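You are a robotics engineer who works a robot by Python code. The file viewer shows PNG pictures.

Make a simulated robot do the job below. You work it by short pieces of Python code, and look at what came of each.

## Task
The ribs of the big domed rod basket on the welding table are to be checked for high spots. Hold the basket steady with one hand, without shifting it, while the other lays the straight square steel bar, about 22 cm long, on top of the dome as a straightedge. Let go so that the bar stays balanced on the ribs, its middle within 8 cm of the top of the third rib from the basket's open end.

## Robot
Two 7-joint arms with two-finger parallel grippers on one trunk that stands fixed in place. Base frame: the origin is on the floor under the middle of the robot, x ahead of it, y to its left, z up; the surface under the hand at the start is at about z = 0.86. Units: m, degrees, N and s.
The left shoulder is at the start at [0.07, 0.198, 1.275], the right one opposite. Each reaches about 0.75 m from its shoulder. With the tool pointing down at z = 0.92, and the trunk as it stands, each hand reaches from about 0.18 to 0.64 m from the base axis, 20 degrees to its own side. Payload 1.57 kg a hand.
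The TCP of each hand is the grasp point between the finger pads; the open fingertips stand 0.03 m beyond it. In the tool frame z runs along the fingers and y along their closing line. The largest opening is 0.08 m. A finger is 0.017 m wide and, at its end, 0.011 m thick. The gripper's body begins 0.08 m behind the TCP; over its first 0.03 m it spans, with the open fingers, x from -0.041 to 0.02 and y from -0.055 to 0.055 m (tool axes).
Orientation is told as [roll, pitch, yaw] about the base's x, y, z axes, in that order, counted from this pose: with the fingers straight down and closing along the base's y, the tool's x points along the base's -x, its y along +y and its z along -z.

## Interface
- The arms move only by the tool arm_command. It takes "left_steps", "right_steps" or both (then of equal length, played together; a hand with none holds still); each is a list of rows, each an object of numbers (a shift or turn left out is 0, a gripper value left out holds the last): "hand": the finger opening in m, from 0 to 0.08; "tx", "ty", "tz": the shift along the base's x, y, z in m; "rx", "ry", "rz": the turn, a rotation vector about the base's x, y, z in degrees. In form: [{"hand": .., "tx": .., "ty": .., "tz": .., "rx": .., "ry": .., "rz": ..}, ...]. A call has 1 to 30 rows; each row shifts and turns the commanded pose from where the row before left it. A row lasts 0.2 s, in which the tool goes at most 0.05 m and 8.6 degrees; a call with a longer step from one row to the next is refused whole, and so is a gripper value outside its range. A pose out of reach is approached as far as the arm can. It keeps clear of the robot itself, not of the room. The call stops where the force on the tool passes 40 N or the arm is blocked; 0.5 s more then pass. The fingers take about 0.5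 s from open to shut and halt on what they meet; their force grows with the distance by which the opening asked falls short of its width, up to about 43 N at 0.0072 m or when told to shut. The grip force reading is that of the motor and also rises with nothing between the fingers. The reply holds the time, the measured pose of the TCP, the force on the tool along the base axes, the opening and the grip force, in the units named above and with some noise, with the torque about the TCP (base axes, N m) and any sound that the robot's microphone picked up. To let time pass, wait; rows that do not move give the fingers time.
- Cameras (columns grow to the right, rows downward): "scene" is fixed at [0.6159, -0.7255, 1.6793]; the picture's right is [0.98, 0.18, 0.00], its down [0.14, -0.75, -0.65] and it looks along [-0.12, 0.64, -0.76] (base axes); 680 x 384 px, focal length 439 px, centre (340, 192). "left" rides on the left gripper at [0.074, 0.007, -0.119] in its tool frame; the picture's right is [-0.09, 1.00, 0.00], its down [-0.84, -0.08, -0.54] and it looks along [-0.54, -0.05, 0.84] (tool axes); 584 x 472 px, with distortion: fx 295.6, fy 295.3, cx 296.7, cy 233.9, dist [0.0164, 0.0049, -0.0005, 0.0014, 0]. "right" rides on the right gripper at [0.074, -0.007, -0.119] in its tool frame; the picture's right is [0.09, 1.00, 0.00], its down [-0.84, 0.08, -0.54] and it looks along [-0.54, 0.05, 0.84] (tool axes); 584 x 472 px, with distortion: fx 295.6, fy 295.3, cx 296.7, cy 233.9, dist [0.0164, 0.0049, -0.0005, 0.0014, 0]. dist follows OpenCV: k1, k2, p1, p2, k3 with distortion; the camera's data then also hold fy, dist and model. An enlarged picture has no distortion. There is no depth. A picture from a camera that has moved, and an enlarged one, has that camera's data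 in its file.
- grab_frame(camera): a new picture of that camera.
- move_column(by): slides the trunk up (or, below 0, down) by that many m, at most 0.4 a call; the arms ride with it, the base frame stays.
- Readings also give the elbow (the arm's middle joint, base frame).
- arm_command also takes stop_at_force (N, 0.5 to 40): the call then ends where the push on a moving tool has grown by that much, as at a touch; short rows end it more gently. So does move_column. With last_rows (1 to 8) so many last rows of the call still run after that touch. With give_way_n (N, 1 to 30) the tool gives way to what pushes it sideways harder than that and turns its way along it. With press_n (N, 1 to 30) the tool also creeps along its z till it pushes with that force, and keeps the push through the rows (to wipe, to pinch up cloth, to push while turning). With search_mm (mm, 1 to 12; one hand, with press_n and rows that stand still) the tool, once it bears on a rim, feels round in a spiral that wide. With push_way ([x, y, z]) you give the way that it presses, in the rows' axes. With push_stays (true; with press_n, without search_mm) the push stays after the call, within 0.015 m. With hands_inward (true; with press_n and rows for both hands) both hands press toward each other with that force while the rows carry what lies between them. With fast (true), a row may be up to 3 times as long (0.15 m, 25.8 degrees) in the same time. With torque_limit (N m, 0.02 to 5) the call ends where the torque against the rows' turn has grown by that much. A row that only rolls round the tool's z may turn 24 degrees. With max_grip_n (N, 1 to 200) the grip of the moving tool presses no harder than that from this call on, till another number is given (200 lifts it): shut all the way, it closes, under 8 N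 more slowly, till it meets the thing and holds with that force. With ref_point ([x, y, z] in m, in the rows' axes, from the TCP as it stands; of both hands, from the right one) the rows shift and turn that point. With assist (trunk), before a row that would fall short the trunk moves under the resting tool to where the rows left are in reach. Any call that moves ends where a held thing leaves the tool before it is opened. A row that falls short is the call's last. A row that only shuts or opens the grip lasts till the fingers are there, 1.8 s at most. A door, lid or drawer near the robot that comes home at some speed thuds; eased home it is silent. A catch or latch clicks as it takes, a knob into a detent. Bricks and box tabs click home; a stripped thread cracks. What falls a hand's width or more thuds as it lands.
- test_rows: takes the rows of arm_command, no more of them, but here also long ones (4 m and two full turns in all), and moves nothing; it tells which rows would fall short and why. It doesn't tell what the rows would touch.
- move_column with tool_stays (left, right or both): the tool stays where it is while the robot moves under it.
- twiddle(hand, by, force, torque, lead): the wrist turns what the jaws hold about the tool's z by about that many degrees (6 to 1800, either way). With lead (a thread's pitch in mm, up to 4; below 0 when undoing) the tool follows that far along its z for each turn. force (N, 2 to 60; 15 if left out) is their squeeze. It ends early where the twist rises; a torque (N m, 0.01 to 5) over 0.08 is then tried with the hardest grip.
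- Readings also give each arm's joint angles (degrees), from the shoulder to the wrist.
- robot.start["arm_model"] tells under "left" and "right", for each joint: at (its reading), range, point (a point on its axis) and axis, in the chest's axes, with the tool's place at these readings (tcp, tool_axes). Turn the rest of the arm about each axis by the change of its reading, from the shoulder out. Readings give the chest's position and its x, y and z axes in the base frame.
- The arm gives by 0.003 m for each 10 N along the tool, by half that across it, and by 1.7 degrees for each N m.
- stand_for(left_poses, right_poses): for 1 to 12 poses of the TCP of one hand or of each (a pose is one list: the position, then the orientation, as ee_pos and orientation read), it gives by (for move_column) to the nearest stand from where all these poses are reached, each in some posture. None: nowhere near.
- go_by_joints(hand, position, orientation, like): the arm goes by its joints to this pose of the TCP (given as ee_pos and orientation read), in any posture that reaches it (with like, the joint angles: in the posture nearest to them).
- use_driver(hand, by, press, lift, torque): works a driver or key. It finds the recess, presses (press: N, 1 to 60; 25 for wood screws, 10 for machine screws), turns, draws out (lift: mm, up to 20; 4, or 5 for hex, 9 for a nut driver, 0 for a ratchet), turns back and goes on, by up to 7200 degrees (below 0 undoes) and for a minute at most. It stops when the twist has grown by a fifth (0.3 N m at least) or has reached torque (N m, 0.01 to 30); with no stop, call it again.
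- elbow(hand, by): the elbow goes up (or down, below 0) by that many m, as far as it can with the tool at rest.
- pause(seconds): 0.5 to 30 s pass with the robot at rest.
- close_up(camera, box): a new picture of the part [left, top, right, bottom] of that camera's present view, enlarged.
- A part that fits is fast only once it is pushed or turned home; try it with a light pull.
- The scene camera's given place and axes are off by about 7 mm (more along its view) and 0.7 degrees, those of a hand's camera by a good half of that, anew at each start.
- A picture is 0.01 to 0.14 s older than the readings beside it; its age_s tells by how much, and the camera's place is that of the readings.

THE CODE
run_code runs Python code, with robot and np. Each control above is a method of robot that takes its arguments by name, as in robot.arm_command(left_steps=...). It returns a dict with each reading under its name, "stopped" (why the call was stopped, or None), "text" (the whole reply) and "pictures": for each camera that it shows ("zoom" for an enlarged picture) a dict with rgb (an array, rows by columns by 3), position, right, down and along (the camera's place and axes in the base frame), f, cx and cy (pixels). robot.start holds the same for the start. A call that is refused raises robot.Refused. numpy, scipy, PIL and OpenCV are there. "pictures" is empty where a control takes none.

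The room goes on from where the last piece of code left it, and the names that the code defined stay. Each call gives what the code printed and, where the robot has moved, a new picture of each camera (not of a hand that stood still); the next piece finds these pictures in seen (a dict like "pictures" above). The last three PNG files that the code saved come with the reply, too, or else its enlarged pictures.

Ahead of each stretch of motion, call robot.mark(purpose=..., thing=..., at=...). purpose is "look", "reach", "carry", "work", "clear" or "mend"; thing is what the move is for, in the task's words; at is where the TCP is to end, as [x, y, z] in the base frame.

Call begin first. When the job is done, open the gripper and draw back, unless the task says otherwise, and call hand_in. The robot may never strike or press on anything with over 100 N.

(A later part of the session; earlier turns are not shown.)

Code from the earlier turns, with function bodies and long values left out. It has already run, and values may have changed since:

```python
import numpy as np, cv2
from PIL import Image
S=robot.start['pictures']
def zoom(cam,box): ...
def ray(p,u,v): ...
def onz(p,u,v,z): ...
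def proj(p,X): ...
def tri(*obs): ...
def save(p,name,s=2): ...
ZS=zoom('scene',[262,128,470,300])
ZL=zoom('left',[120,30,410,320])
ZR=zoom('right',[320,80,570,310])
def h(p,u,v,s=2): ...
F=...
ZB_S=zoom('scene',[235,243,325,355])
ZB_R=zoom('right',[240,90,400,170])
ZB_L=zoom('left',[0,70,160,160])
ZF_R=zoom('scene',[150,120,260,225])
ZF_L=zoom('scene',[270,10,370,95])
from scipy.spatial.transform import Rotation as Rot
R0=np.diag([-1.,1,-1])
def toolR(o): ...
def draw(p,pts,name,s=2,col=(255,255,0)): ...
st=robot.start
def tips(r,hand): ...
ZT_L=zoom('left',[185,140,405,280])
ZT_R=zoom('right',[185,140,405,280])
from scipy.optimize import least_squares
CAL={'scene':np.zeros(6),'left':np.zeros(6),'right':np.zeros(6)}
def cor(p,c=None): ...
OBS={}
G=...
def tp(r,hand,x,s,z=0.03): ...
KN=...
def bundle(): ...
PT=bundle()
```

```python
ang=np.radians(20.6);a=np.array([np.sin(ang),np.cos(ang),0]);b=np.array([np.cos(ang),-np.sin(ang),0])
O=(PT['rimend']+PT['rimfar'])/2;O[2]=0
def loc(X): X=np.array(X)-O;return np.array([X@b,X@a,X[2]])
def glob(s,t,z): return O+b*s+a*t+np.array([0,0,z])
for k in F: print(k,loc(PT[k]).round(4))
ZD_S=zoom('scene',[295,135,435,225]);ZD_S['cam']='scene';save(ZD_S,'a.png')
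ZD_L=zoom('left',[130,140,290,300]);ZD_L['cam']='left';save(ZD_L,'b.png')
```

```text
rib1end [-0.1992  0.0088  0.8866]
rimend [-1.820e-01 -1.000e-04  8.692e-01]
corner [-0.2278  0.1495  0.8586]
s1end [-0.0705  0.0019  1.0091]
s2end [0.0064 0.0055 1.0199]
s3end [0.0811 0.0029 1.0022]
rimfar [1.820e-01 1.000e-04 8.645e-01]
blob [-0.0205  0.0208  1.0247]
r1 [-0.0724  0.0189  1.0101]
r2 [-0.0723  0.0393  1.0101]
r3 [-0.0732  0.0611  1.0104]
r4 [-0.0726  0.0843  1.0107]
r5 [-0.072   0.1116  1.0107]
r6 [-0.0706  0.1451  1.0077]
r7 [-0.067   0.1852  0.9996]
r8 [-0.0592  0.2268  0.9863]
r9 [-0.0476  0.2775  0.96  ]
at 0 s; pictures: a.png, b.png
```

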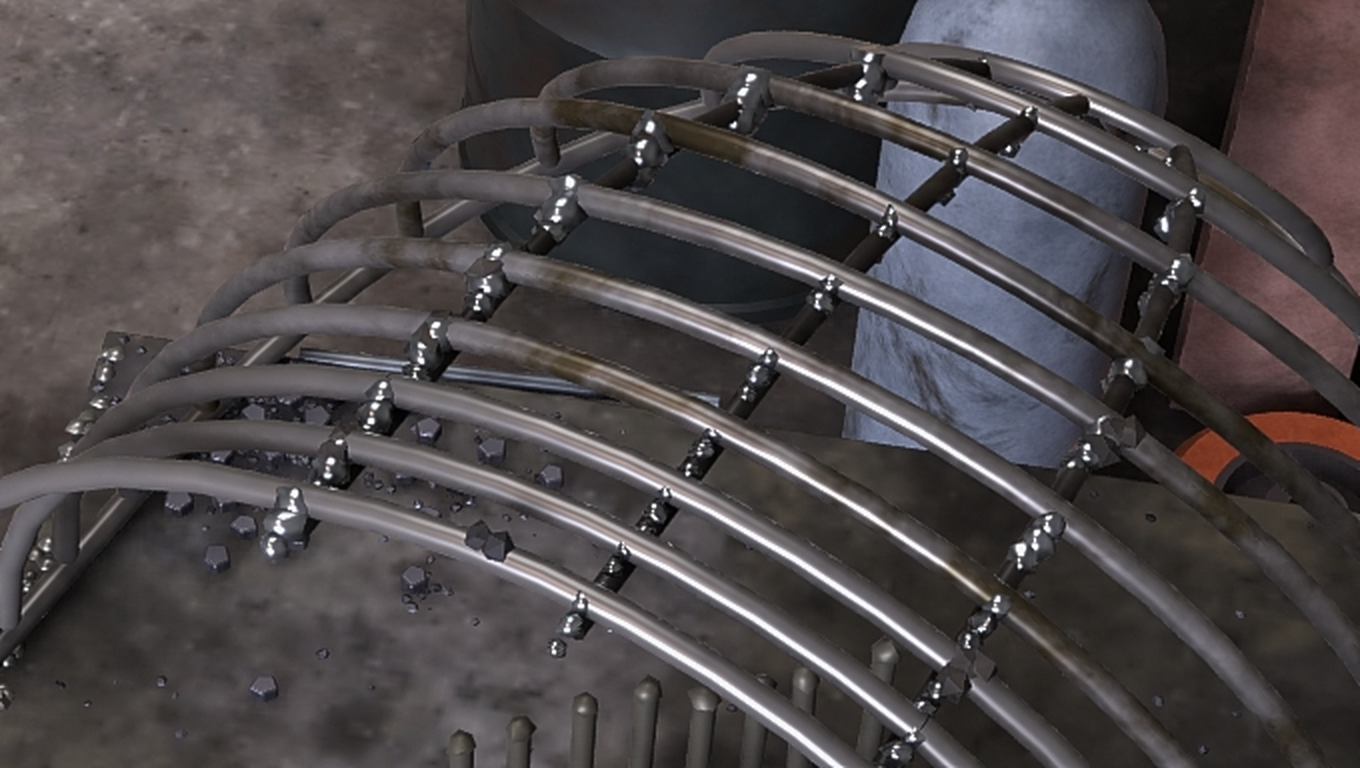

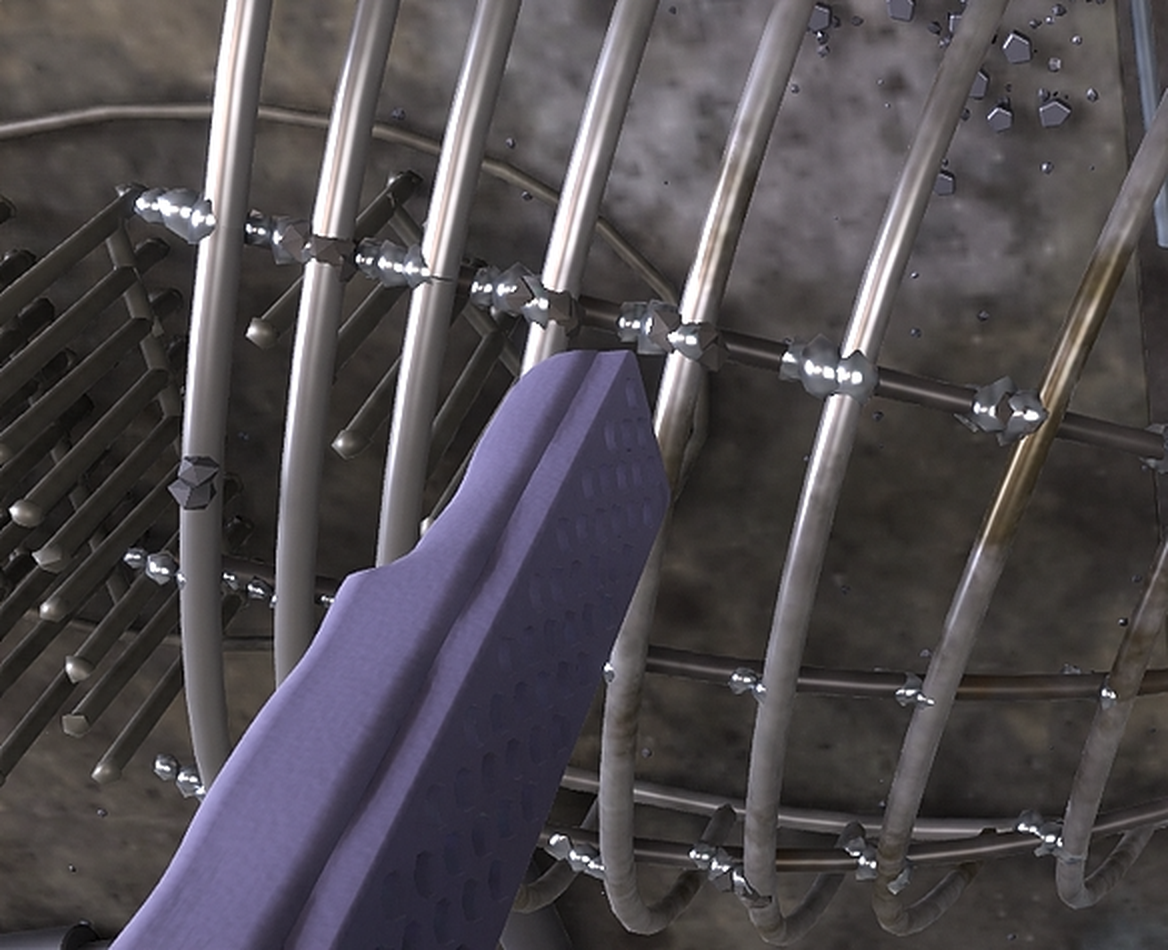

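```python
from scipy.interpolate import splprep,splev
RS={1:[(10,487),(80,472),(150,472),(220,481),(350,507),(420,526),(540,577),(640,626),(720,676),(790,722),(840,760)],
2:[(110,452),(190,437),(260,435),(400,460),(480,488),(560,520),(660,568),(760,622),(860,694),(950,760)],
3:[(170,390),(250,378),(320,380),(450,404),(530,433),(600,463),(720,522),(820,581),(900,637),(1020,723)],
4:[(210,341),(290,320),(370,321),(500,341),(580,372),(660,405),(780,461),(860,508),(950,562),(1060,648),(1160,750)],
5:[(280,266),(350,251),(430,252),(560,273),(650,301),(720,334),(840,389),(920,430),(1000,478),(1120,565),(1220,663)],
6:[(340,205),(420,184),(500,185),(640,210),(720,235),(790,263),(900,312),(980,352),(1060,400),(1200,494),(1300,591)],
7:[(450,126),(520,111),(590,114),(720,145),(800,173),(860,200),(950,241),(1040,294),(1100,332),(1220,420)],
8:[(570,82),(640,70),(700,73),(820,99),(900,130),(1020,182),(1100,224),(1240,312)],
9:[(730,48),(780,43),(830,49),(920,68),(980,96),(1080,135),(1150,175),(1260,242)]}
RL={1:[(280,110),(248,200),(223,320),(208,420),(197,540),(191,660),(194,750)],
2:[(350,160),(318,240),(290,340),(268,450),(252,560),(243,660),(242,720)],
3:[(425,170),(388,250),(356,360),(332,470),(310,570),(300,650)],
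4:[(500,195),(460,280),(425,390),(397,490),(380,555)],
5:[(590,220),(545,300),(505,410),(473,510),(452,590),(427,730),(423,800)],
6:[(690,255),(640,335),(595,440),(563,530),(535,620),(512,720),(501,800)],
7:[(790,300),(745,390),(700,485),(668,555),(630,660),(600,730),(577,810)],
8:[(880,370),(830,455),(785,545),(735,655),(703,735),(680,820)],
9:[(950,455),(905,530),(870,595),(828,680),(795,760)]}
cs,cl=cor(ZD_S),cor(ZL)
RIB={}
for i in RS:
    L=np.array([h(0,*q)[1:] for q in RL[i]]);pf=np.polyfit(L[:,1],L[:,0],3)
    pts=[]
    for q in RS[i]:
        o,d=ray(*h(cs,*q));ts=np.linspace(.7,1.2,2500);X=o+ts[:,None]*d;uv=proj(cl,X)
        e=abs(uv[:,0]-np.polyval(pf,np.clip(uv[:,1],L[0,1]-10,L[-1,1]+10)));j=e.argmin()
        if L[0,1]-10<uv[j,1]<L[-1,1]+10: pts.append(loc(X[j]))
    pts=np.array(pts);pts=pts[pts[:,0]<0.04]
    t=np.median(pts[pts[:,0]>-0.11,1])
    P=[]
    for q in RS[i]:
        o,d=ray(*h(cs,*q));k=(t-(o-O)@a)/(d@a);P.append(loc(o+k*d))
    P=np.array(P);m=abs(P[:,0])<0.11;c=np.polyfit(P[m,0],P[m,2],2)
    s0=-c[1]/2/c[0]
    RIB[i]=(t,P)
    print(i,'t',round(t,4),'crest s',round(s0,4),'z',round(np.polyval(c,s0),4),'R',round(-.5/c[0],3));print('   ',pts.round(4).tolist())
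```

```text
1 t 0.0209 crest s -0.0037 z 1.0216 R 0.198
    [[-0.1591, 0.0164, 0.9634], [-0.1366, 0.0175, 0.982], [-0.1152, 0.0182, 0.9945], [-0.0946, 0.0187, 1.0032], [-0.0582, 0.0201, 1.0148], [-0.0393, 0.0209, 1.0189], [-0.0068, 0.0211, 1.0208], [0.0199, 0.0209, 1.0206]]
2 t 0.0395 crest s -0.0023 z 1.02 R 0.213
    [[-0.1433, 0.0386, 0.9649], [-0.1176, 0.0386, 0.9863], [-0.0964, 0.039, 0.9994], [-0.0563, 0.0395, 1.0139], [-0.034, 0.0395, 1.0173], [-0.0121, 0.0395, 1.0193], [0.015, 0.0391, 1.0194]]
3 t 0.0606 crest s -0.0058 z 1.0186 R 0.232
    [[-0.1405, 0.0621, 0.9681], [-0.1145, 0.0614, 0.9886], [-0.0932, 0.0613, 1.0005], [-0.0553, 0.061, 1.0142], [-0.0324, 0.0602, 1.018], [-0.0126, 0.0592, 1.02]]
4 t 0.0857 crest s -0.0034 z 1.0175 R 0.236
    [[-0.1461, 0.0885, 0.9594], [-0.119, 0.0869, 0.9844], [-0.0938, 0.0857, 0.9993]]
5 t 0.1113 crest s 0.0016 z 1.021 R 0.254
    [[-0.1442, 0.1199, 0.9614], [-0.1189, 0.1157, 0.9848], [-0.0927, 0.1129, 1.0011], [-0.0538, 0.1113, 1.0162], [-0.0282, 0.1112, 1.0205], [-0.0085, 0.1113, 1.0197], [0.0243, 0.1121, 1.018]]
6 t 0.1434 crest s 0.0064 z 1.0184 R 0.275
    [[-0.1505, 0.1598, 0.9472], [-0.1188, 0.1505, 0.9801], [-0.0915, 0.1461, 0.9978], [-0.0488, 0.1433, 1.0137], [-0.0258, 0.1432, 1.0173], [-0.006, 0.1434, 1.0177], [0.0245, 0.1444, 1.0162]]
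7 t 0.1804 crest s -0.0082 z 1.01 R 0.243
    [[-0.1416, 0.2043, 0.9459], [-0.1137, 0.1951, 0.9734], [-0.0888, 0.1892, 0.9897], [-0.0465, 0.1827, 1.0054], [-0.022, 0.1804, 1.0098], [-0.0041, 0.1795, 1.0103], [0.0221, 0.1785, 1.0102]]
8 t 0.2256 crest s -0.0004 z 0.9931 R 0.249
    [[-0.1292, 0.2523, 0.9308], [-0.0997, 0.239, 0.9608], [-0.0776, 0.2322, 0.9761], [-0.038, 0.2255, 0.9916], [-0.0134, 0.2245, 0.9934], [0.0218, 0.2256, 0.9915]]
9 t 0.2796 crest s -0.0009 z 0.9638 R 0.201
    [[-0.1004, 0.2994, 0.9215], [-0.0795, 0.2886, 0.9422], [-0.0609, 0.2825, 0.9538], [-0.0303, 0.2763, 0.9664], [-0.0113, 0.2765, 0.965], [0.0194, 0.2768, 0.9653]]
at 0 s; pictures: none, as the robot has not moved
```

```python
def unit(v): v=np.array(v,float);return v/np.linalg.norm(v)
def gdir(v): return b*v[0]+a*v[1]+np.array([0,0,v[2]])
def ori(R): return Rot.from_matrix(R@R0.T).as_euler('xyz',degrees=True)
tan=unit(gdir([0.0221,-0.0068,0.0153]));mer=unit(gdir([.29,.9,-.33]));nrm=unit(np.cross(tan,mer))
RLg=np.stack([-tan,np.cross(-nrm,-tan),-nrm],1);print(ori(RLg),np.linalg.det(RLg))
ribP=glob(-0.088,0.2352,0.9695);PLg=ribP+nrm*0.010;PLpre=ribP+nrm*0.075
barC=np.mean([PT[k] for k in('b+n','b+f','b-n','b-f')],0)
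PRg=np.array([barC[0],barC[1],0.893]);RRg=toolR([0,0,90]);PRpre=PRg+[0,0,.07]
PRpl=glob(0.002,0.068,1.024+0.033);RRpl=toolR([0,0,90-20.6])
print(ribP,PLg,PLpre,PRg,PRpl)
def ease(n,r=0.25):
    t=(np.arange(n)+.5)/n;v=np.minimum(1,np.minimum(t,1-t)/r);return np.cumsum(v)/v.sum()
def rows_from(P0,Ra,poses,hands=None):
    out=[];P=np.array(P0);R=Ra
    for i,(Pn,Rn) in enumerate(poses):
        d=Pn-P;w=Rot.from_matrix(Rn@R.T).as_rotvec(degrees=True)
        r=dict(zip(('tx','ty','tz','rx','ry','rz'),[round(float(x),5) for x in (*d,*w)]))
        if hands is not None and hands[i] is not None:r['hand']=float(hands[i])
        out.append(r);P,R=Pn,Rn
    return out
def pose(r,hand): return np.array(r[hand+'_ee_pos']),toolR(r[hand+'_orientation'])
def line(P0,Ra,P1,Rb,n,hand=None,at=0):
    w=Rot.from_matrix(Rb@Ra.T).as_rotvec()
    ps=[(P0+(P1-P0)*s,Rot.from_rotvec(w*s).as_matrix()@Ra) for s in ease(n)]
    return rows_from(P0,Ra,ps,[hand if i>=at else None for i in range(n)])
rl=line(*pose(st,'left'),PLpre,RLg,15,0.03,5);rr=line(*pose(st,'right'),PRpre,RRg,15,0.04,5)
print(robot.test_rows(left_steps=rl+line(PLpre,RLg,PLg,RLg,4)+[{}]*2,right_steps=rr+line(PRpre,RRg,PRg,RRg,4)+rows_from(PRg,RRg,[(PRg+[0,0,.2],RRg),(PRpl,RRpl)]))['text'])
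print(robot.stand_for(left_poses=[[*PLg,*ori(RLg)]],right_poses=[[*PRg,0,0,90],[*PRpl,0,0,69.4],[*(PRpl+[0,0,.07]),0,0,69.4]])['text'])
```

```text
[-16.61347503 -33.49233376 -37.70272897] 1.0000000000000004
[0.54478098 0.03586103 0.9695    ] [0.54234578 0.04135705 0.97749146] [0.52651694 0.07708121 1.02943597] [ 0.43170957 -0.33802323  0.893     ] [ 0.57019842 -0.15231388  1.057     ]
right hand would fall short: row 21 (row 21: joint 1, 2 at its end (1 is at the shoulder); short by 0.047 m and 4.0 degrees; another posture of the arm reaches the last pose; with assist the robot looks for a place from which the rows are in reach)
by: 0.0
at 0 s; pictures: scene
```

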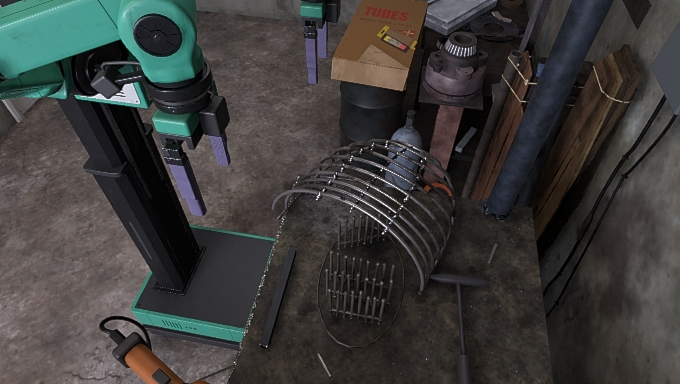

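```python
AM=st['arm_model'];CP=np.array(st['chest position']);CA=np.array(st['chest axes']).T
def fk(hand,q,cp=None):
    m=AM[hand];R=np.eye(3);t=np.zeros(3);pts=[]
    for i in range(7):
        p=np.array(m['point'][i]);pts.append(R@p+t)
        Ri=Rot.from_rotvec(unit(m['axis'][i])*np.radians(q[i]-m['at'][i])).as_matrix()
        t=t+R@(p-Ri@p);R=R@Ri
    cp=CP if cp is None else cp
    return cp+CA@(R@np.array(m['tcp'])+t),CA@R@np.array(m['tool_axes']).T,[cp+CA@p for p in pts]
def ik(hand,P,Rt,q0,w=0.0002):
    lo,hi=np.array(AM[hand]['range']).T
    def r(q):
        p,R,_=fk(hand,q);return np.concatenate([(p-P)*10,Rot.from_matrix(R@Rt.T).as_rotvec()*2,(q-q0)*w])
    s=least_squares(r,np.clip(q0,lo+2.1,hi-2.1),bounds=(lo+2,hi-2));p,R,pts=fk(hand,s.x)
    return s.x,np.linalg.norm(p-P),pts[3]
def follow(hand,q,way):
    P,R,_=fk(hand,q)
    for P1,R1 in way:
        w=Rot.from_matrix(R1@R.T).as_rotvec()
        for s in np.linspace(.1,1,10): q,e,el=ik(hand,P+(P1-P)*s,Rot.from_rotvec(w*s).as_matrix()@R,q)
        print(q.round(0),round(e,4),el.round(3));P,R=P1,R1
qr=np.array(st['right_joint angles']);ql=np.array(st['left_joint angles'])
way=[(PRpre,RRg),(PRg,RRg),(PRg+[0,0,.2],RRg),(PRpl,RRpl)]
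follow('right',qr,way);print()
follow('right',ik('right',PRpre,RRg,np.array([70,50,70,80,90,-80,-30.]))[0],way);print()
follow('left',ql,[(PLpre,RLg),(PLg,RLg)])
for tilt in (0,10,15,20,25):
    Rg=Rot.from_rotvec([np.radians(tilt),0,0]).as_matrix()@RRg;Rp=Rot.from_rotvec([0,0,-ang]).as_matrix()@Rg
    Pg=PRg-[0,0,.025]-Rg[:,2]*.025;Pp=PRpl-[0,0,.025]-Rp[:,2]*.025
    rr=line(*pose(st,'right'),Pg+[0,0,.07],Rg,12,0.04,5)+line(Pg+[0,0,.07],Rg,Pg,Rg,2)+line(Pg,Rg,Pg+[0,0,.2],Rg,5)+line(Pg+[0,0,.2],Rg,Pp+[0,0,.03],Rp,8)+[{'tz':-.03}]
    print(tilt,robot.test_rows(right_steps=rr)['text'])
```

```text
[-53. 120.  25. 110.  98. -54. -53.] 0.0 [ 0.193 -0.41   1.336]
[-64. 133.  18. 102. 103. -37. -53.] 0.0 [ 0.241 -0.375  1.328]
[-24. 127.  15. 112. 118. -67. -61.] 0.0 [ 0.158 -0.396  1.404]
[-64. 145.  54.  92. 109. -63. -21.] 0.0293 [ 0.273 -0.324  1.355]

[  17.   52.  -19.  108.   55. -102.  -64.] 0.0 [ 0.143 -0.39   1.127]
[ 14.  48. -24.  99.  49. -92. -67.] 0.0 [ 0.138 -0.378  1.111]
[  39.   64.  -25.  113.   77. -113.  -55.] 0.0 [ 0.166 -0.419  1.197]
[  68.   19.  -55.   69.   60. -106.  -31.] 0.0 [ 0.302 -0.261  1.2  ]

[ 85.  51. -97. 106.  93. -45.   8.] 0.0 [0.247 0.375 1.255]
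[ 79.  41. -99.  96.  89. -39.   9.] 0.0 [0.273 0.34  1.232]
0 right hand would fall short: row 25, 26, 27, 28 (row 25: joint 1, 2 at its end (1 is at the shoulder); short by 0.004 m and 0.0 degrees; another posture of the arm reaches the last pose; with assist the robot looks for a place from which the rows are in reach)
10 right hand would fall short: row 27, 28 (row 27: joint 1, 2 at its end (1 is at the shoulder); short by 0.011 m and 1.0 degrees; another posture of the arm reaches the last pose; with assist the robot looks for a place from which the rows are in reach)
15 every row is in reach
20 right hand would fall short: row 14 (row 14: joint 1 at its end (1 is at the shoulder); short by 0.006 m and 0.0 degrees; another posture of the arm reaches the last pose; with assist the robot looks for a place from which the rows are in reach)
25 every row is in reach
at 0 s; pictures: scene
```

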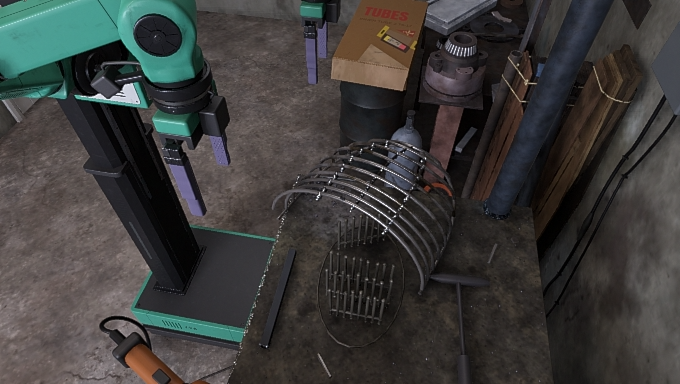

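```python
PRpre=PRg+[0,0,.08]
for q0 in ([17,52,-19,108,55,-102,-64],[32,58,-38,108,65,-88,-58],[45,60,-52,108,72,-80,-55],[60,62,-70,108,80,-70,-52]):
    q,e,el=ik('right',PRpre,RRg,np.array(q0,float));print(q.round(0),round(e,4),el.round(3))
    print('  ',[ (fk('right',qr+(q-qr)*s)[0].round(3).tolist(),ori(fk('right',qr+(q-qr)*s)[1]).round(0).tolist()) for s in (.25,.5,.75)])
    follow('right',q,way[1:]+[(PRpl+[0,0,.08],RRpl)]);print()
```

```text
[  18.   52.  -18.  108.   56. -104.  -64.] 0.0 [ 0.145 -0.391  1.13 ]
   [([0.381, -0.44, 1.198], [1.0, -0.0, 16.0]), ([0.386, -0.452, 1.108], [2.0, 1.0, 36.0]), ([0.403, -0.415, 1.027], [2.0, 0.0, 61.0])]
[ 14.  48. -24.  99.  50. -92. -67.] 0.0 [ 0.138 -0.378  1.111]
[  39.   64.  -25.  113.   77. -113.  -55.] 0.0 [ 0.166 -0.419  1.197]
[  68.   19.  -55.   69.   60. -106.  -31.] 0.0 [ 0.302 -0.261  1.2  ]
[  80.   19.  -56.   67.   67. -113.  -29.] 0.0 [ 0.312 -0.26   1.245]

[ 29.  66. -37. 110.  69. -92. -58.] 0.0 [ 0.146 -0.421  1.183]
   [([0.38, -0.437, 1.2], [1.0, -0.0, 14.0]), ([0.386, -0.447, 1.112], [2.0, 0.0, 33.0]), ([0.404, -0.412, 1.032], [2.0, 0.0, 59.0])]
[ 25.  60. -42. 101.  61. -82. -60.] 0.0 [ 0.147 -0.407  1.155]
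[  43.   67.  -30.  113.   80. -110.  -55.] 0.0 [ 0.162 -0.424  1.21 ]
[  68.   19.  -55.   69.   60. -106.  -31.] 0.0 [ 0.302 -0.261  1.2  ]
[  80.   19.  -56.   67.   67. -113.  -29.] 0.0 [ 0.312 -0.26   1.245]

[ 42.  71. -53. 110.  74. -86. -56.] 0.0 [ 0.15  -0.429  1.211]
   [([0.378, -0.439, 1.2], [1.0, -1.0, 12.0]), ([0.384, -0.448, 1.111], [2.0, -1.0, 32.0]), ([0.404, -0.411, 1.031], [2.0, -1.0, 58.0])]
[ 36.  65. -58. 101.  66. -76. -57.] 0.0 [ 0.156 -0.417  1.182]
[  55.   73.  -45.  113.   85. -104.  -54.] 0.0 [ 0.157 -0.432  1.237]
[  72.   22.  -61.   70.   66. -103.  -29.] 0.0 [ 0.303 -0.271  1.212]
[  81.   20.  -59.   67.   70. -112.  -29.] 0.0 [ 0.312 -0.263  1.25 ]

[ 59.  74. -73. 110.  78. -81. -54.] 0.0 [ 0.154 -0.433  1.233]
   [([0.374, -0.443, 1.198], [2.0, -1.0, 11.0]), ([0.381, -0.449, 1.107], [4.0, -2.0, 30.0]), ([0.404, -0.406, 1.027], [3.0, -3.0, 57.0])]
[ 52.  68. -78. 102.  71. -70. -55.] 0.0 [ 0.166 -0.422  1.207]
[ 71.  76. -64. 113.  89. -99. -54.] 0.0 [ 0.154 -0.436  1.259]
[ 79.  25. -73.  70.  76. -98. -27.] 0.0 [ 0.304 -0.282  1.235]
[  87.   23.  -70.   68.   80. -106.  -27.] 0.0 [ 0.31  -0.275  1.271]
at 0 s; pictures: none, as the robot has not moved
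```

```python
robot.mark(purpose='reach',thing='domed rod basket',at=PLg.tolist())
rl=line(*pose(st,'left'),PLpre,RLg,10,0.03,3)
r=robot.arm_command(left_steps=rl);print(r['text'])
```

```text
t: 2.5
left_ee_pos: [0.5248, 0.079, 1.0285]
left_orientation: [-16.8, -33.5, -37.6]
left_contact_force: [-0.6, -0.4, 0.0]
left_moment: [-0.01, -0.04, 0.01]
left_grip_width: 0.0298
left_gripper_force: 0.0
left_joint angles: [83.8, 52.1, -95.6, 107.3, 91.6, -44.8, 9.3]
left_elbow: [0.2435, 0.38, 1.2535]
right_ee_pos: [0.3846, -0.3812, 1.2747]
right_orientation: [0.1, 0.1, -0.1]
right_contact_force: [0.0, -0.3, -0.3]
right_moment: [0.02, 0.04, 0.02]
right_grip_width: 0.0802
right_gripper_force: 0.1
right_joint angles: [-0.8, 118.2, 24.1, 102.3, 123.6, -103.8, 22.8]
right_elbow: [0.0956, -0.413, 1.4036]
left joints allow a turn about the tool's z of: [180.0, -160.0]
trunk travel left (down, up): [-0.848, 0.092]
chest position: [0.0023, -0.0012, 1.2745]
chest axes: [[1.0, 0.0, -0.0023], [0.0, 1.0, 0.0006], [0.0023, -0.0006, 1.0]]
at 2 s; pictures: scene, left
```

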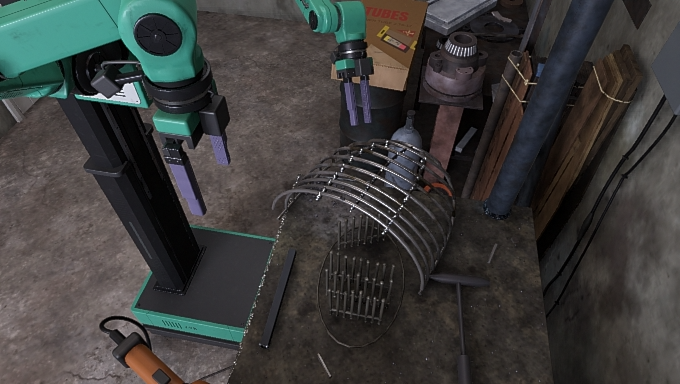

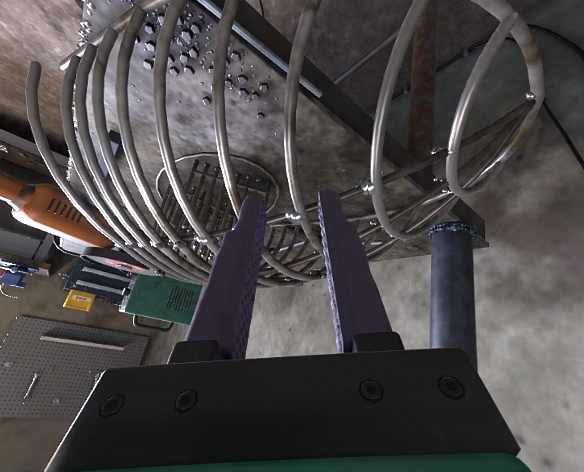

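```python
def zm(cam,box):
    rr_=robot.close_up(camera=cam,box=box);p=rr_['pictures']['zoom'];p['cam']=cam;return p,rr_
Z1,r1=zm('left',[200,80,400,260]);print(r1.keys())
pts=[ribP,glob(-0.0997, 0.239, 0.9608),glob(-0.0776, 0.2322, 0.9761),PT['r8'],PT['r9'],PT['r7'],glob(-0.1292, 0.2523, 0.9308)]
P_,R_=pose(r,'left')
pts+=[P_+R_@[x*.0082,s*.0149,.03] for x in(-1,1) for s in(-1,1)]
draw(cor(Z1),np.array(pts),'a.png')
print(Z1['position'],seen['left']['position'],r['pictures']['left']['position'] if 'left' in r['pictures'] else None)
Z2,_=zm('scene',[320,85,420,175]);draw(cor(Z2),np.array(pts),'b.png')
```

```text
dict_keys(['stopped', 'text', '2.65 times; it has an f, cx and cy of its own', 'pictures'])
[0.4508 0.1865 1.0808] [0.4508 0.1865 1.0808] None
at 2 s; pictures: a.png, b.png
```

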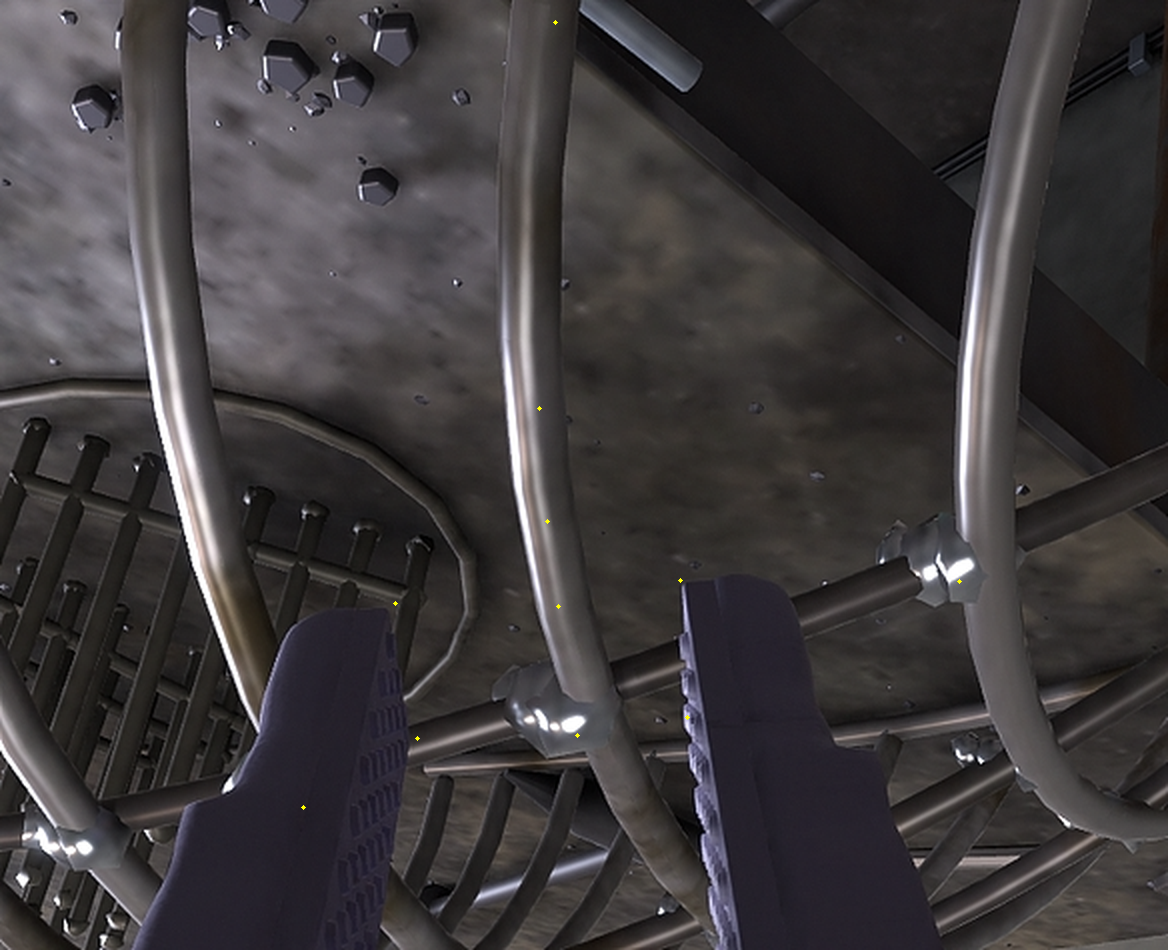

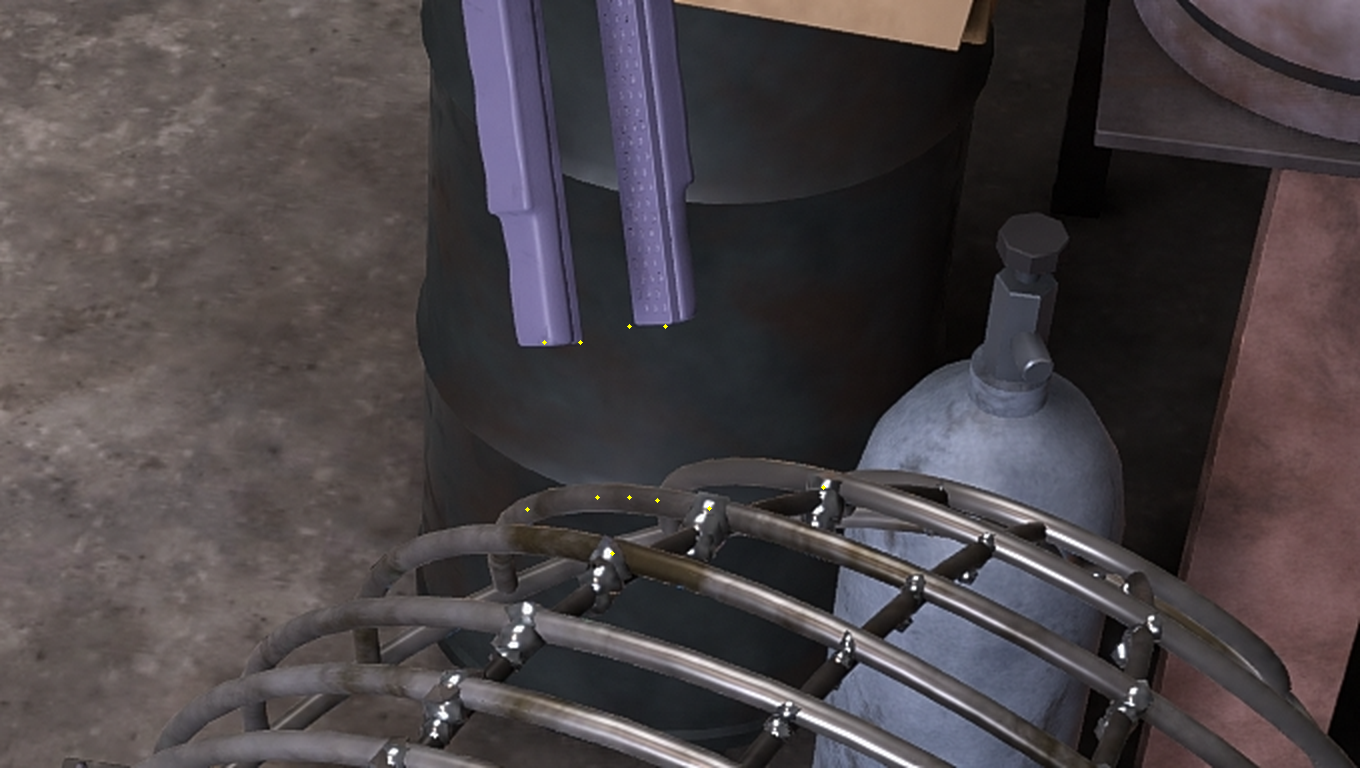

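```python
ZL2,_=zm('left',[10,0,330,300])
ZS0,_=zm('scene',[262,128,470,300])
robot.mark(purpose='reach',thing='domed rod basket',at=PLg.tolist())
r=robot.arm_command(left_steps=line(*pose(r,'left'),PLg,RLg,6));print(r['text'])
P_,R_=pose(r,'left');off=R_.T@(ribP-P_);print('rib in tool',off)
if r['stopped'] is None and abs(off[1])<0.001 and np.linalg.norm(r['left_contact_force'])<3:
    robot.mark(purpose='work',thing='domed rod basket (hold it steady)',at=PLg.tolist())
    r=robot.arm_command(left_steps=[{'hand':0.0}],max_grip_n=20);print(r['text'])
```

```text
t: 4.7
left_ee_pos: [0.5423, 0.0417, 0.9797]
left_orientation: [-16.7, -33.4, -37.2]
left_contact_force: [-0.6, 0.1, -0.4]
left_moment: [-0.03, 0.02, 0.01]
left_grip_width: 0.0298
left_gripper_force: 0.1
left_joint angles: [79.6, 41.4, -99.3, 97.3, 87.4, -38.6, 11.2]
left_elbow: [0.2698, 0.3406, 1.2332]
right_ee_pos: [0.3849, -0.3814, 1.2746]
right_orientation: [0.1, 0.1, -0.1]
right_contact_force: [0.1, -0.6, -0.2]
right_moment: [0.01, -0.02, 0.04]
right_grip_width: 0.0802
right_gripper_force: 0.0
right_joint angles: [-0.8, 118.2, 24.2, 102.3, 123.6, -103.9, 22.8]
right_elbow: [0.0956, -0.413, 1.4036]
left joints allow a turn about the tool's z of: [180.0, -160.0]
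trunk travel left (down, up): [-0.848, 0.092]
chest position: [0.0027, -0.0014, 1.2742]
chest axes: [[1.0, 0.0, -0.0026], [0.0, 1.0, 0.0008], [0.0026, -0.0008, 1.0]]
rib in tool [0.00101788 0.00030003 0.01196507]
t: 6.2
left_ee_pos: [0.5426, 0.0413, 0.9791]
left_orientation: [-16.6, -33.2, -37.2]
left_contact_force: [0.6, 2.0, 0.7]
left_mean force: [0.43, 0.41, 0.26]
left_moment: [-0.03, 0.12, 0.23]
left_grip_width: 0.0079
left_gripper_force: 20.4
left_joint angles: [79.7, 41.2, -99.3, 97.2, 87.1, -38.9, 11.8]
left_elbow: [0.2732, 0.3403, 1.234]
right_ee_pos: [0.3833, -0.382, 1.2739]
right_orientation: [0.1, 0.1, -0.1]
right_contact_force: [0.2, 0.4, -0.1]
right_mean force: [0.16, 0.2, -0.08]
right_moment: [-0.05, -0.04, 0.01]
right_grip_width: 0.0802
right_gripper_force: 0.0
right_joint angles: [-0.6, 118.2, 24.1, 102.3, 123.6, -103.9, 22.9]
right_elbow: [0.0984, -0.4144, 1.4029]
left joints allow a turn about the tool's z of: [180.0, -160.0]
trunk travel left (down, up): [-0.848, 0.092]
chest position: [0.0044, -0.0008, 1.2749]
chest axes: [[1.0, 0.0001, -0.0029], [-0.0001, 1.0, 0.0002], [0.0029, -0.0002, 1.0]]
at 6 s; pictures: scene, left, 030_zoom.png, 031_zoom.png
```

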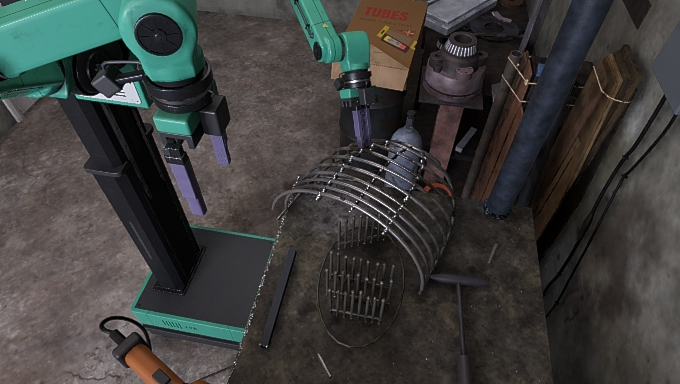

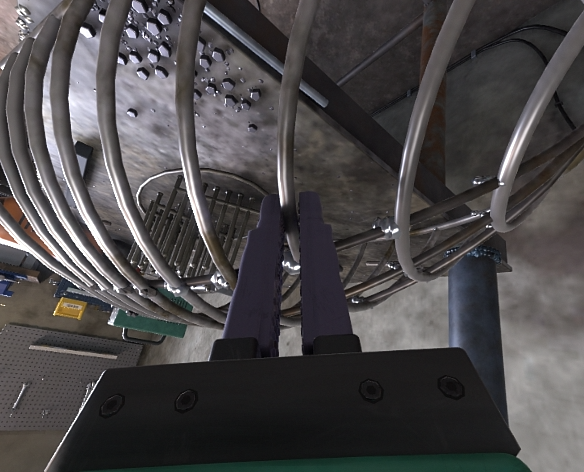

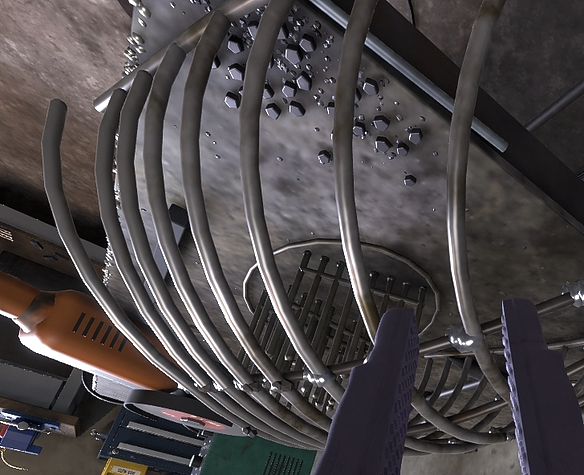

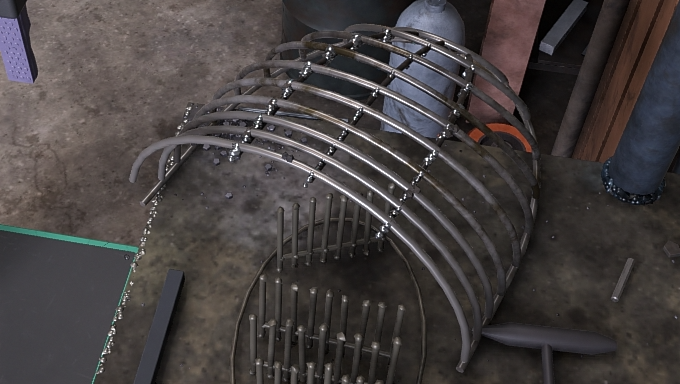

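```python
def shift(Za,Zb,pts):
    g=lambda p:cv2.cvtColor(p['rgb'],cv2.COLOR_RGB2GRAY)
    p0=np.array(pts,np.float32).reshape(-1,1,2)
    p1,s,e=cv2.calcOpticalFlowPyrLK(g(Za),g(Zb),p0,None,winSize=(13,13),maxLevel=1)
    return (p1-p0)[:,0].round(2).tolist()
TP=[(132,178),(144,201),(233,155),(287,158),(382,232),(461,367),(467,88)]
Zn,_=zm('scene',[262,128,470,300]);print('px shift (1px~1mm)',shift(ZS0,Zn,TP))
robot.mark(purpose='reach',thing='square steel bar',at=PRg.tolist())
r=robot.go_by_joints(hand='right',position=PRpre.tolist(),orientation=[0,0,90],like=[59,74,-73,110,78,-81,-54]);print(r['text'])
```

```text
px shift (1px~1mm) [[-0.3799999952316284, 0.5], [-0.38999998569488525, 0.4399999976158142], [-0.44999998807907104, 0.47999998927116394], [-0.36000001430511475, 0.2800000011920929], [-0.12999999523162842, 0.2800000011920929], [-0.009999999776482582, -0.05000000074505806], [-0.5699999928474426, -0.18000000715255737]]
t: 9.7
left_ee_pos: [0.5426, 0.0413, 0.9791]
left_orientation: [-16.7, -33.2, -36.9]
left_contact_force: [1.5, 1.6, 0.8]
left_moment: [-0.07, 0.17, 0.29]
left_grip_width: 0.0078
left_gripper_force: 20.4
left_joint angles: [79.8, 41.3, -99.3, 97.4, 87.0, -38.9, 12.1]
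left_elbow: [0.2724, 0.3445, 1.233]
right_ee_pos: [0.4314, -0.3388, 0.9726]
right_orientation: [-0.1, 0.2, 89.7]
right_contact_force: [0.1, -0.4, 0.4]
right_moment: [-0.01, 0.0, 0.01]
right_grip_width: 0.0802
right_gripper_force: 0.2
right_joint angles: [57.1, 75.3, -70.7, 111.5, 77.5, -81.1, -54.0]
right_elbow: [0.1512, -0.4323, 1.2353]
trunk travel left (down, up): [-0.848, 0.092]
chest position: [0.0046, -0.0005, 1.2744]
chest axes: [[1.0, 0.0, -0.0031], [0.0, 1.0, 0.0], [0.0031, 0.0, 1.0]]
at 10 s; pictures: scene, right, 035_zoom.png
```

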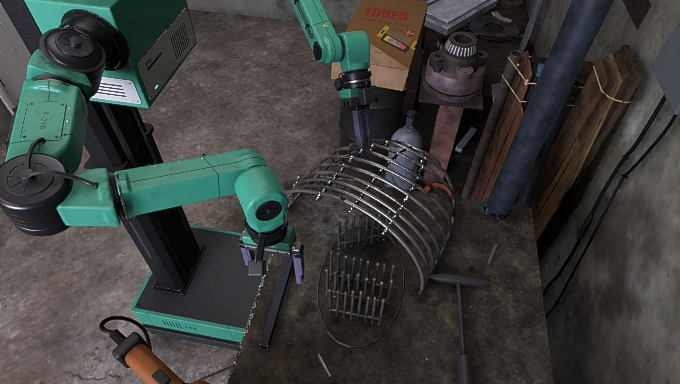

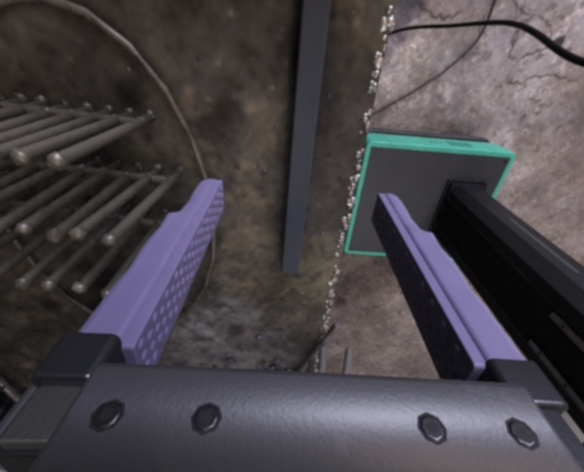

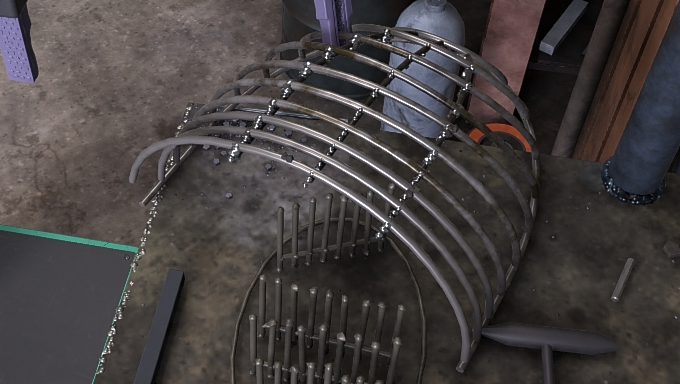

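```python
Z1,_=zm('right',[170,0,450,290])
P_,R_=pose(r,'right')
pts=[PT[k] for k in 'ABCDEF']+[PT['b+n']*s+PT['b-n']*(1-s) for s in np.linspace(0,1,5)]+[PT['b+f']*s+PT['b-f']*(1-s) for s in np.linspace(0,1,5)]
pts+=[P_+R_@[x*.0082,s*.04,.03] for x in(-1,1) for s in(-1,1)]
draw(cor(Z1),np.array(pts),'a.png')
Z2,_=zm('scene',[225,235,335,355]);draw(cor(Z2),np.array(pts),'b.png')
```

```text
at 10 s; pictures: a.png, b.png
```

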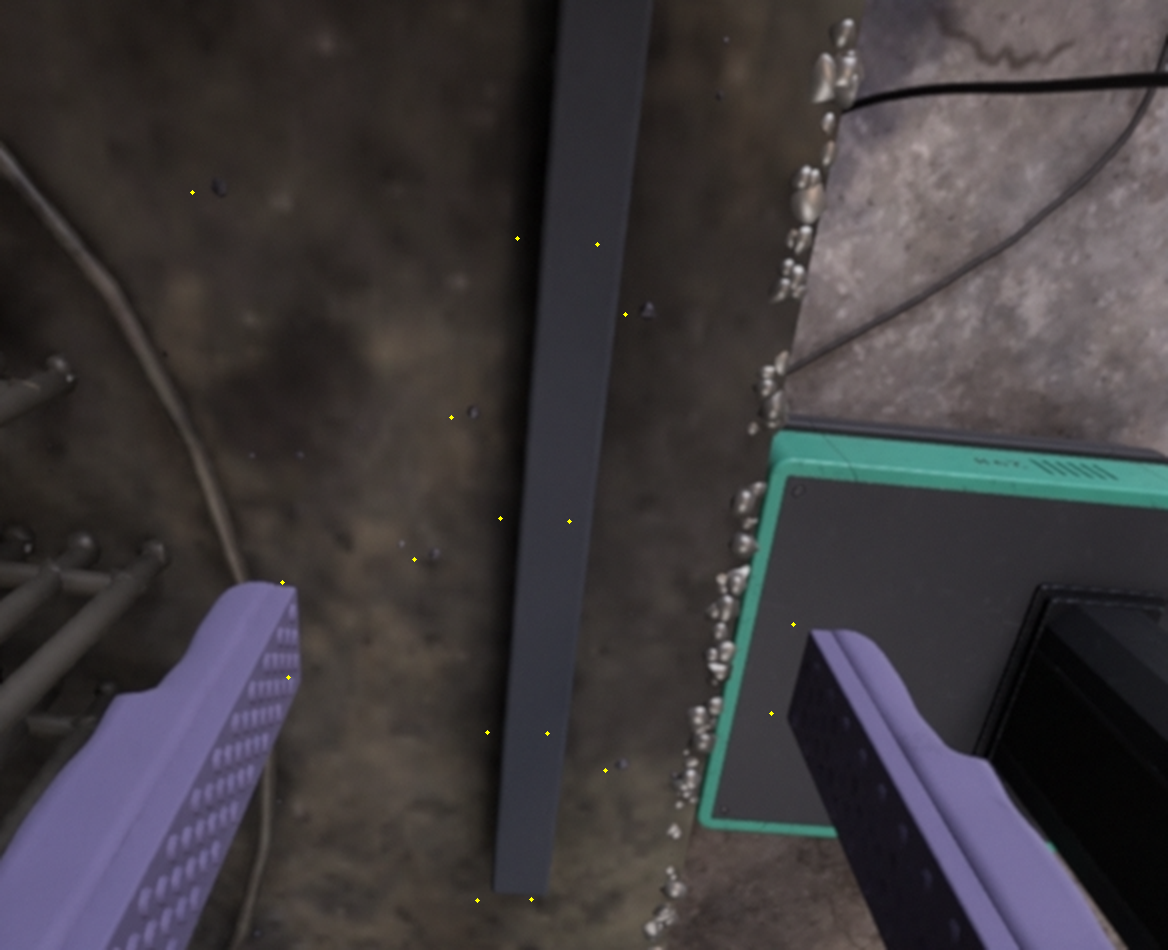

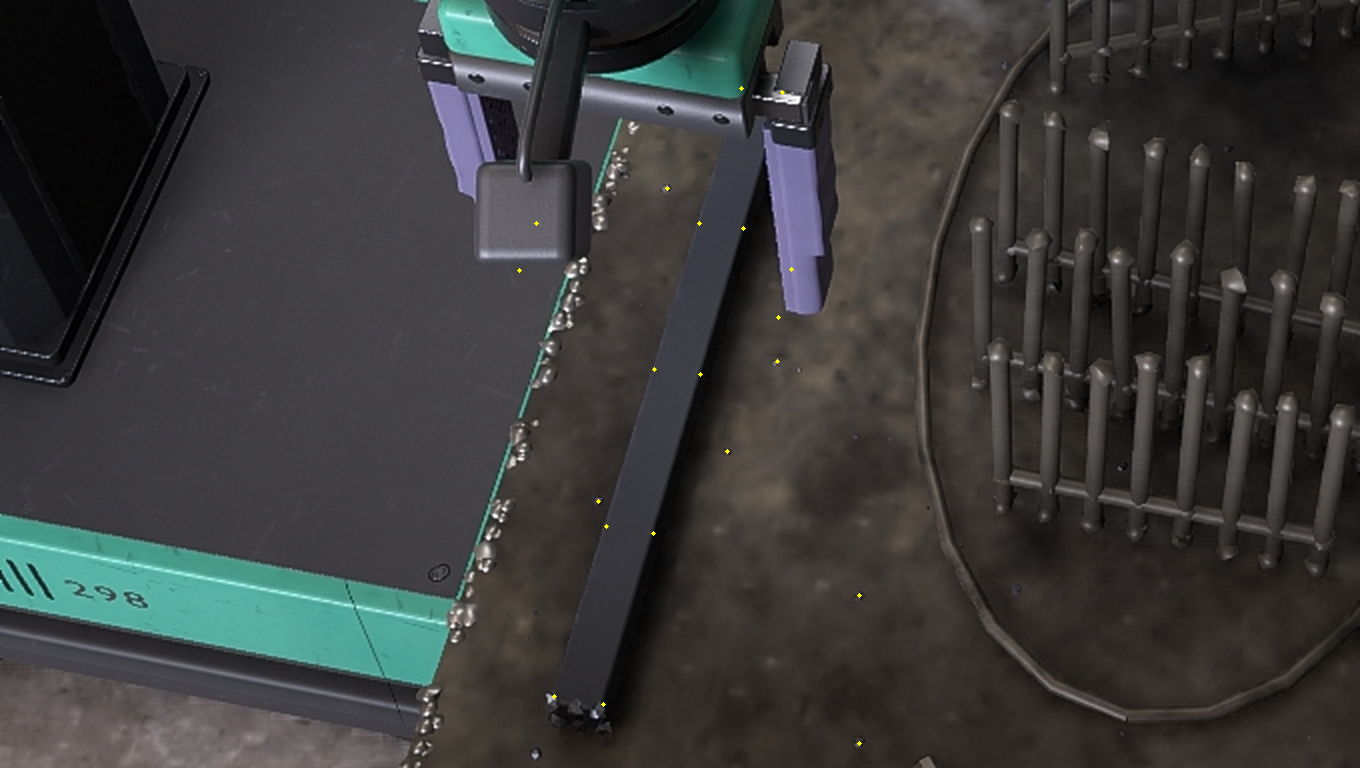

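```python
def cam_in_tool(p,r,hand):
    P,R=pose(r,hand);B=np.stack([p['right'],p['down'],p['along']],1)
    return R.T@(p['position']-P),R.T@B
c0,B0=cam_in_tool(S['right'],st,'right');print(c0,B0.round(4))
print(cam_in_tool(Z1,r,'right'))
for i in range(3):
    g=robot.grab_frame(camera='right');print({k:v for k,v in g.items() if k!='pictures'},g['pictures']['right']['position'])
print(seen['right']['position'])
M={'E':(219,187),'B':(647,310),'C':(473,412),'D':(435,554),'A':(621,764),'b+f':(494,892),'b+n':(548,894)}
def solve_pose(p,M,PT):
    pc=cor(p)
    def res(x):
        q=cor(pc,x);return np.concatenate([proj(q,PT[k])[0]-h(0,*M[k])[1:] for k in M]+[x[3:]/np.radians(.3)])
    s=least_squares(res,np.zeros(6),x_scale=.01);return cor(pc,s.x),s
q,s=solve_pose(Z1,M,PT);print(s.x,s.fun.round(1))
c1,B1=cam_in_tool(cor(S['right']),st,'right')
Rt=np.stack([q['right'],q['down'],q['along']],1)@B1.T;Pt=q['position']-Rt@c1
print('TCP by picture',Pt,ori(Rt),'reading',r['right_ee_pos'],r['right_orientation'])
```

```text
[ 0.07539368 -0.00852254 -0.11958365] [[ 0.0942 -0.8365 -0.5397]
 [ 0.9956  0.0802  0.0497]
 [ 0.0017 -0.542   0.8403]]
(array([ 0.07488686, -0.00649915, -0.11982817]), array([[ 9.26111633e-02, -8.36613248e-01, -5.39886243e-01],
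       [ 9.95729340e-01,  7.75451310e-02,  5.06786841e-02],
       [-5.14594704e-04, -5.42259796e-01,  8.40233394e-01]]))
{'stopped': None, 'text': 'taken', 'taken': ''} [ 0.4373 -0.4133  1.0927]
{'stopped': None, 'text': 'taken', 'taken': ''} [ 0.4373 -0.4133  1.0927]
{'stopped': None, 'text': 'taken', 'taken': ''} [ 0.4373 -0.4133  1.0927]
[ 0.4373 -0.4133  1.0927]
[-0.00481994  0.00162966 -0.00147774  0.00012765  0.00062011 -0.00119269] [-0.1  0.5  0.2 -0.3  0.1 -0.1 -0.1 -0.1  0.4 -0.1 -0.2  0.7 -0.4 -0.7
  0.   0.1 -0.2]
TCP by picture [ 0.43392395 -0.33729603  0.97494624] [2.15960985e-02 2.00979770e-01 8.96813020e+01] reading [0.4314, -0.3388, 0.9726] [-0.1, 0.2, 89.7]
at 10 s; pictures: none, as the robot has not moved
```

```python
PRg2=np.array([0.4294,-0.3397,0.8922])
robot.mark(purpose='reach',thing='square steel bar',at=PRg2.tolist())
r=robot.arm_command(right_steps=line(*pose(r,'right'),PRg2,RRg,6,0.036,0));print(r['text'])
F0=np.array(r['right_contact_force'])
if r['stopped'] is None and np.linalg.norm(F0)<3 and np.linalg.norm(np.array(r['right_ee_pos'])-PRg2)<0.0035:
    r=robot.arm_command(right_steps=[{'hand':0.0}],max_grip_n=200);print(r['text'])
```

```text
t: 11.4
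left_ee_pos: [0.5426, 0.0413, 0.9791]
left_orientation: [-16.7, -33.2, -36.9]
left_contact_force: [1.4, 2.5, -0.3]
left_moment: [-0.05, 0.22, 0.29]
left_grip_width: 0.0078
left_gripper_force: 19.9
left_joint angles: [79.8, 41.3, -99.3, 97.4, 87.0, -38.9, 12.1]
left_elbow: [0.2724, 0.3445, 1.233]
right_ee_pos: [0.4288, -0.3384, 0.894]
right_orientation: [0.1, 0.0, 90.3]
right_contact_force: [-0.1, -0.5, 1.0]
right_moment: [0.0, 0.02, -0.01]
right_grip_width: 0.036
right_gripper_force: 0.0
right_joint angles: [49.6, 69.7, -74.9, 103.3, 71.0, -70.8, -55.3]
right_elbow: [0.1619, -0.4238, 1.2046]
right joints allow a turn about the tool's z of: [230.0, -110.0]
trunk travel left (down, up): [-0.848, 0.092]
chest position: [0.0048, -0.0005, 1.2744]
chest axes: [[1.0, 0.0, -0.0032], [0.0, 1.0, 0.0], [0.0032, 0.0, 1.0]]
t: 11.9
left_ee_pos: [0.5426, 0.0413, 0.9791]
left_orientation: [-16.7, -33.2, -36.9]
left_contact_force: [1.0, 2.2, -0.3]
left_mean force: [1.2, 2.01, -0.04]
left_moment: [-0.07, 0.16, 0.29]
left_grip_width: 0.0078
left_gripper_force: 19.7
left_joint angles: [79.8, 41.3, -99.3, 97.4, 87.0, -38.9, 12.1]
left_elbow: [0.2724, 0.3445, 1.233]
right_ee_pos: [0.4295, -0.3378, 0.8936]
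right_orientation: [0.2, 0.0, 90.3]
right_contact_force: [0.6, 0.1, -0.6]
right_mean force: [0.21, -0.04, 0.37]
right_moment: [-0.03, -0.02, 0.0]
right_grip_width: 0.0155
right_gripper_force: 42.9
right_joint angles: [49.6, 69.5, -75.0, 103.2, 71.0, -70.9, -55.3]
right_elbow: [0.1619, -0.4238, 1.2046]
right joints allow a turn about the tool's z of: [230.0, -110.0]
trunk travel left (down, up): [-0.848, 0.092]
chest position: [0.0037, 0.0003, 1.2746]
chest axes: [[1.0, 0.0, -0.0032], [0.0, 1.0, 0.0], [0.0032, 0.0, 1.0]]
at 12 s; pictures: scene, right
```

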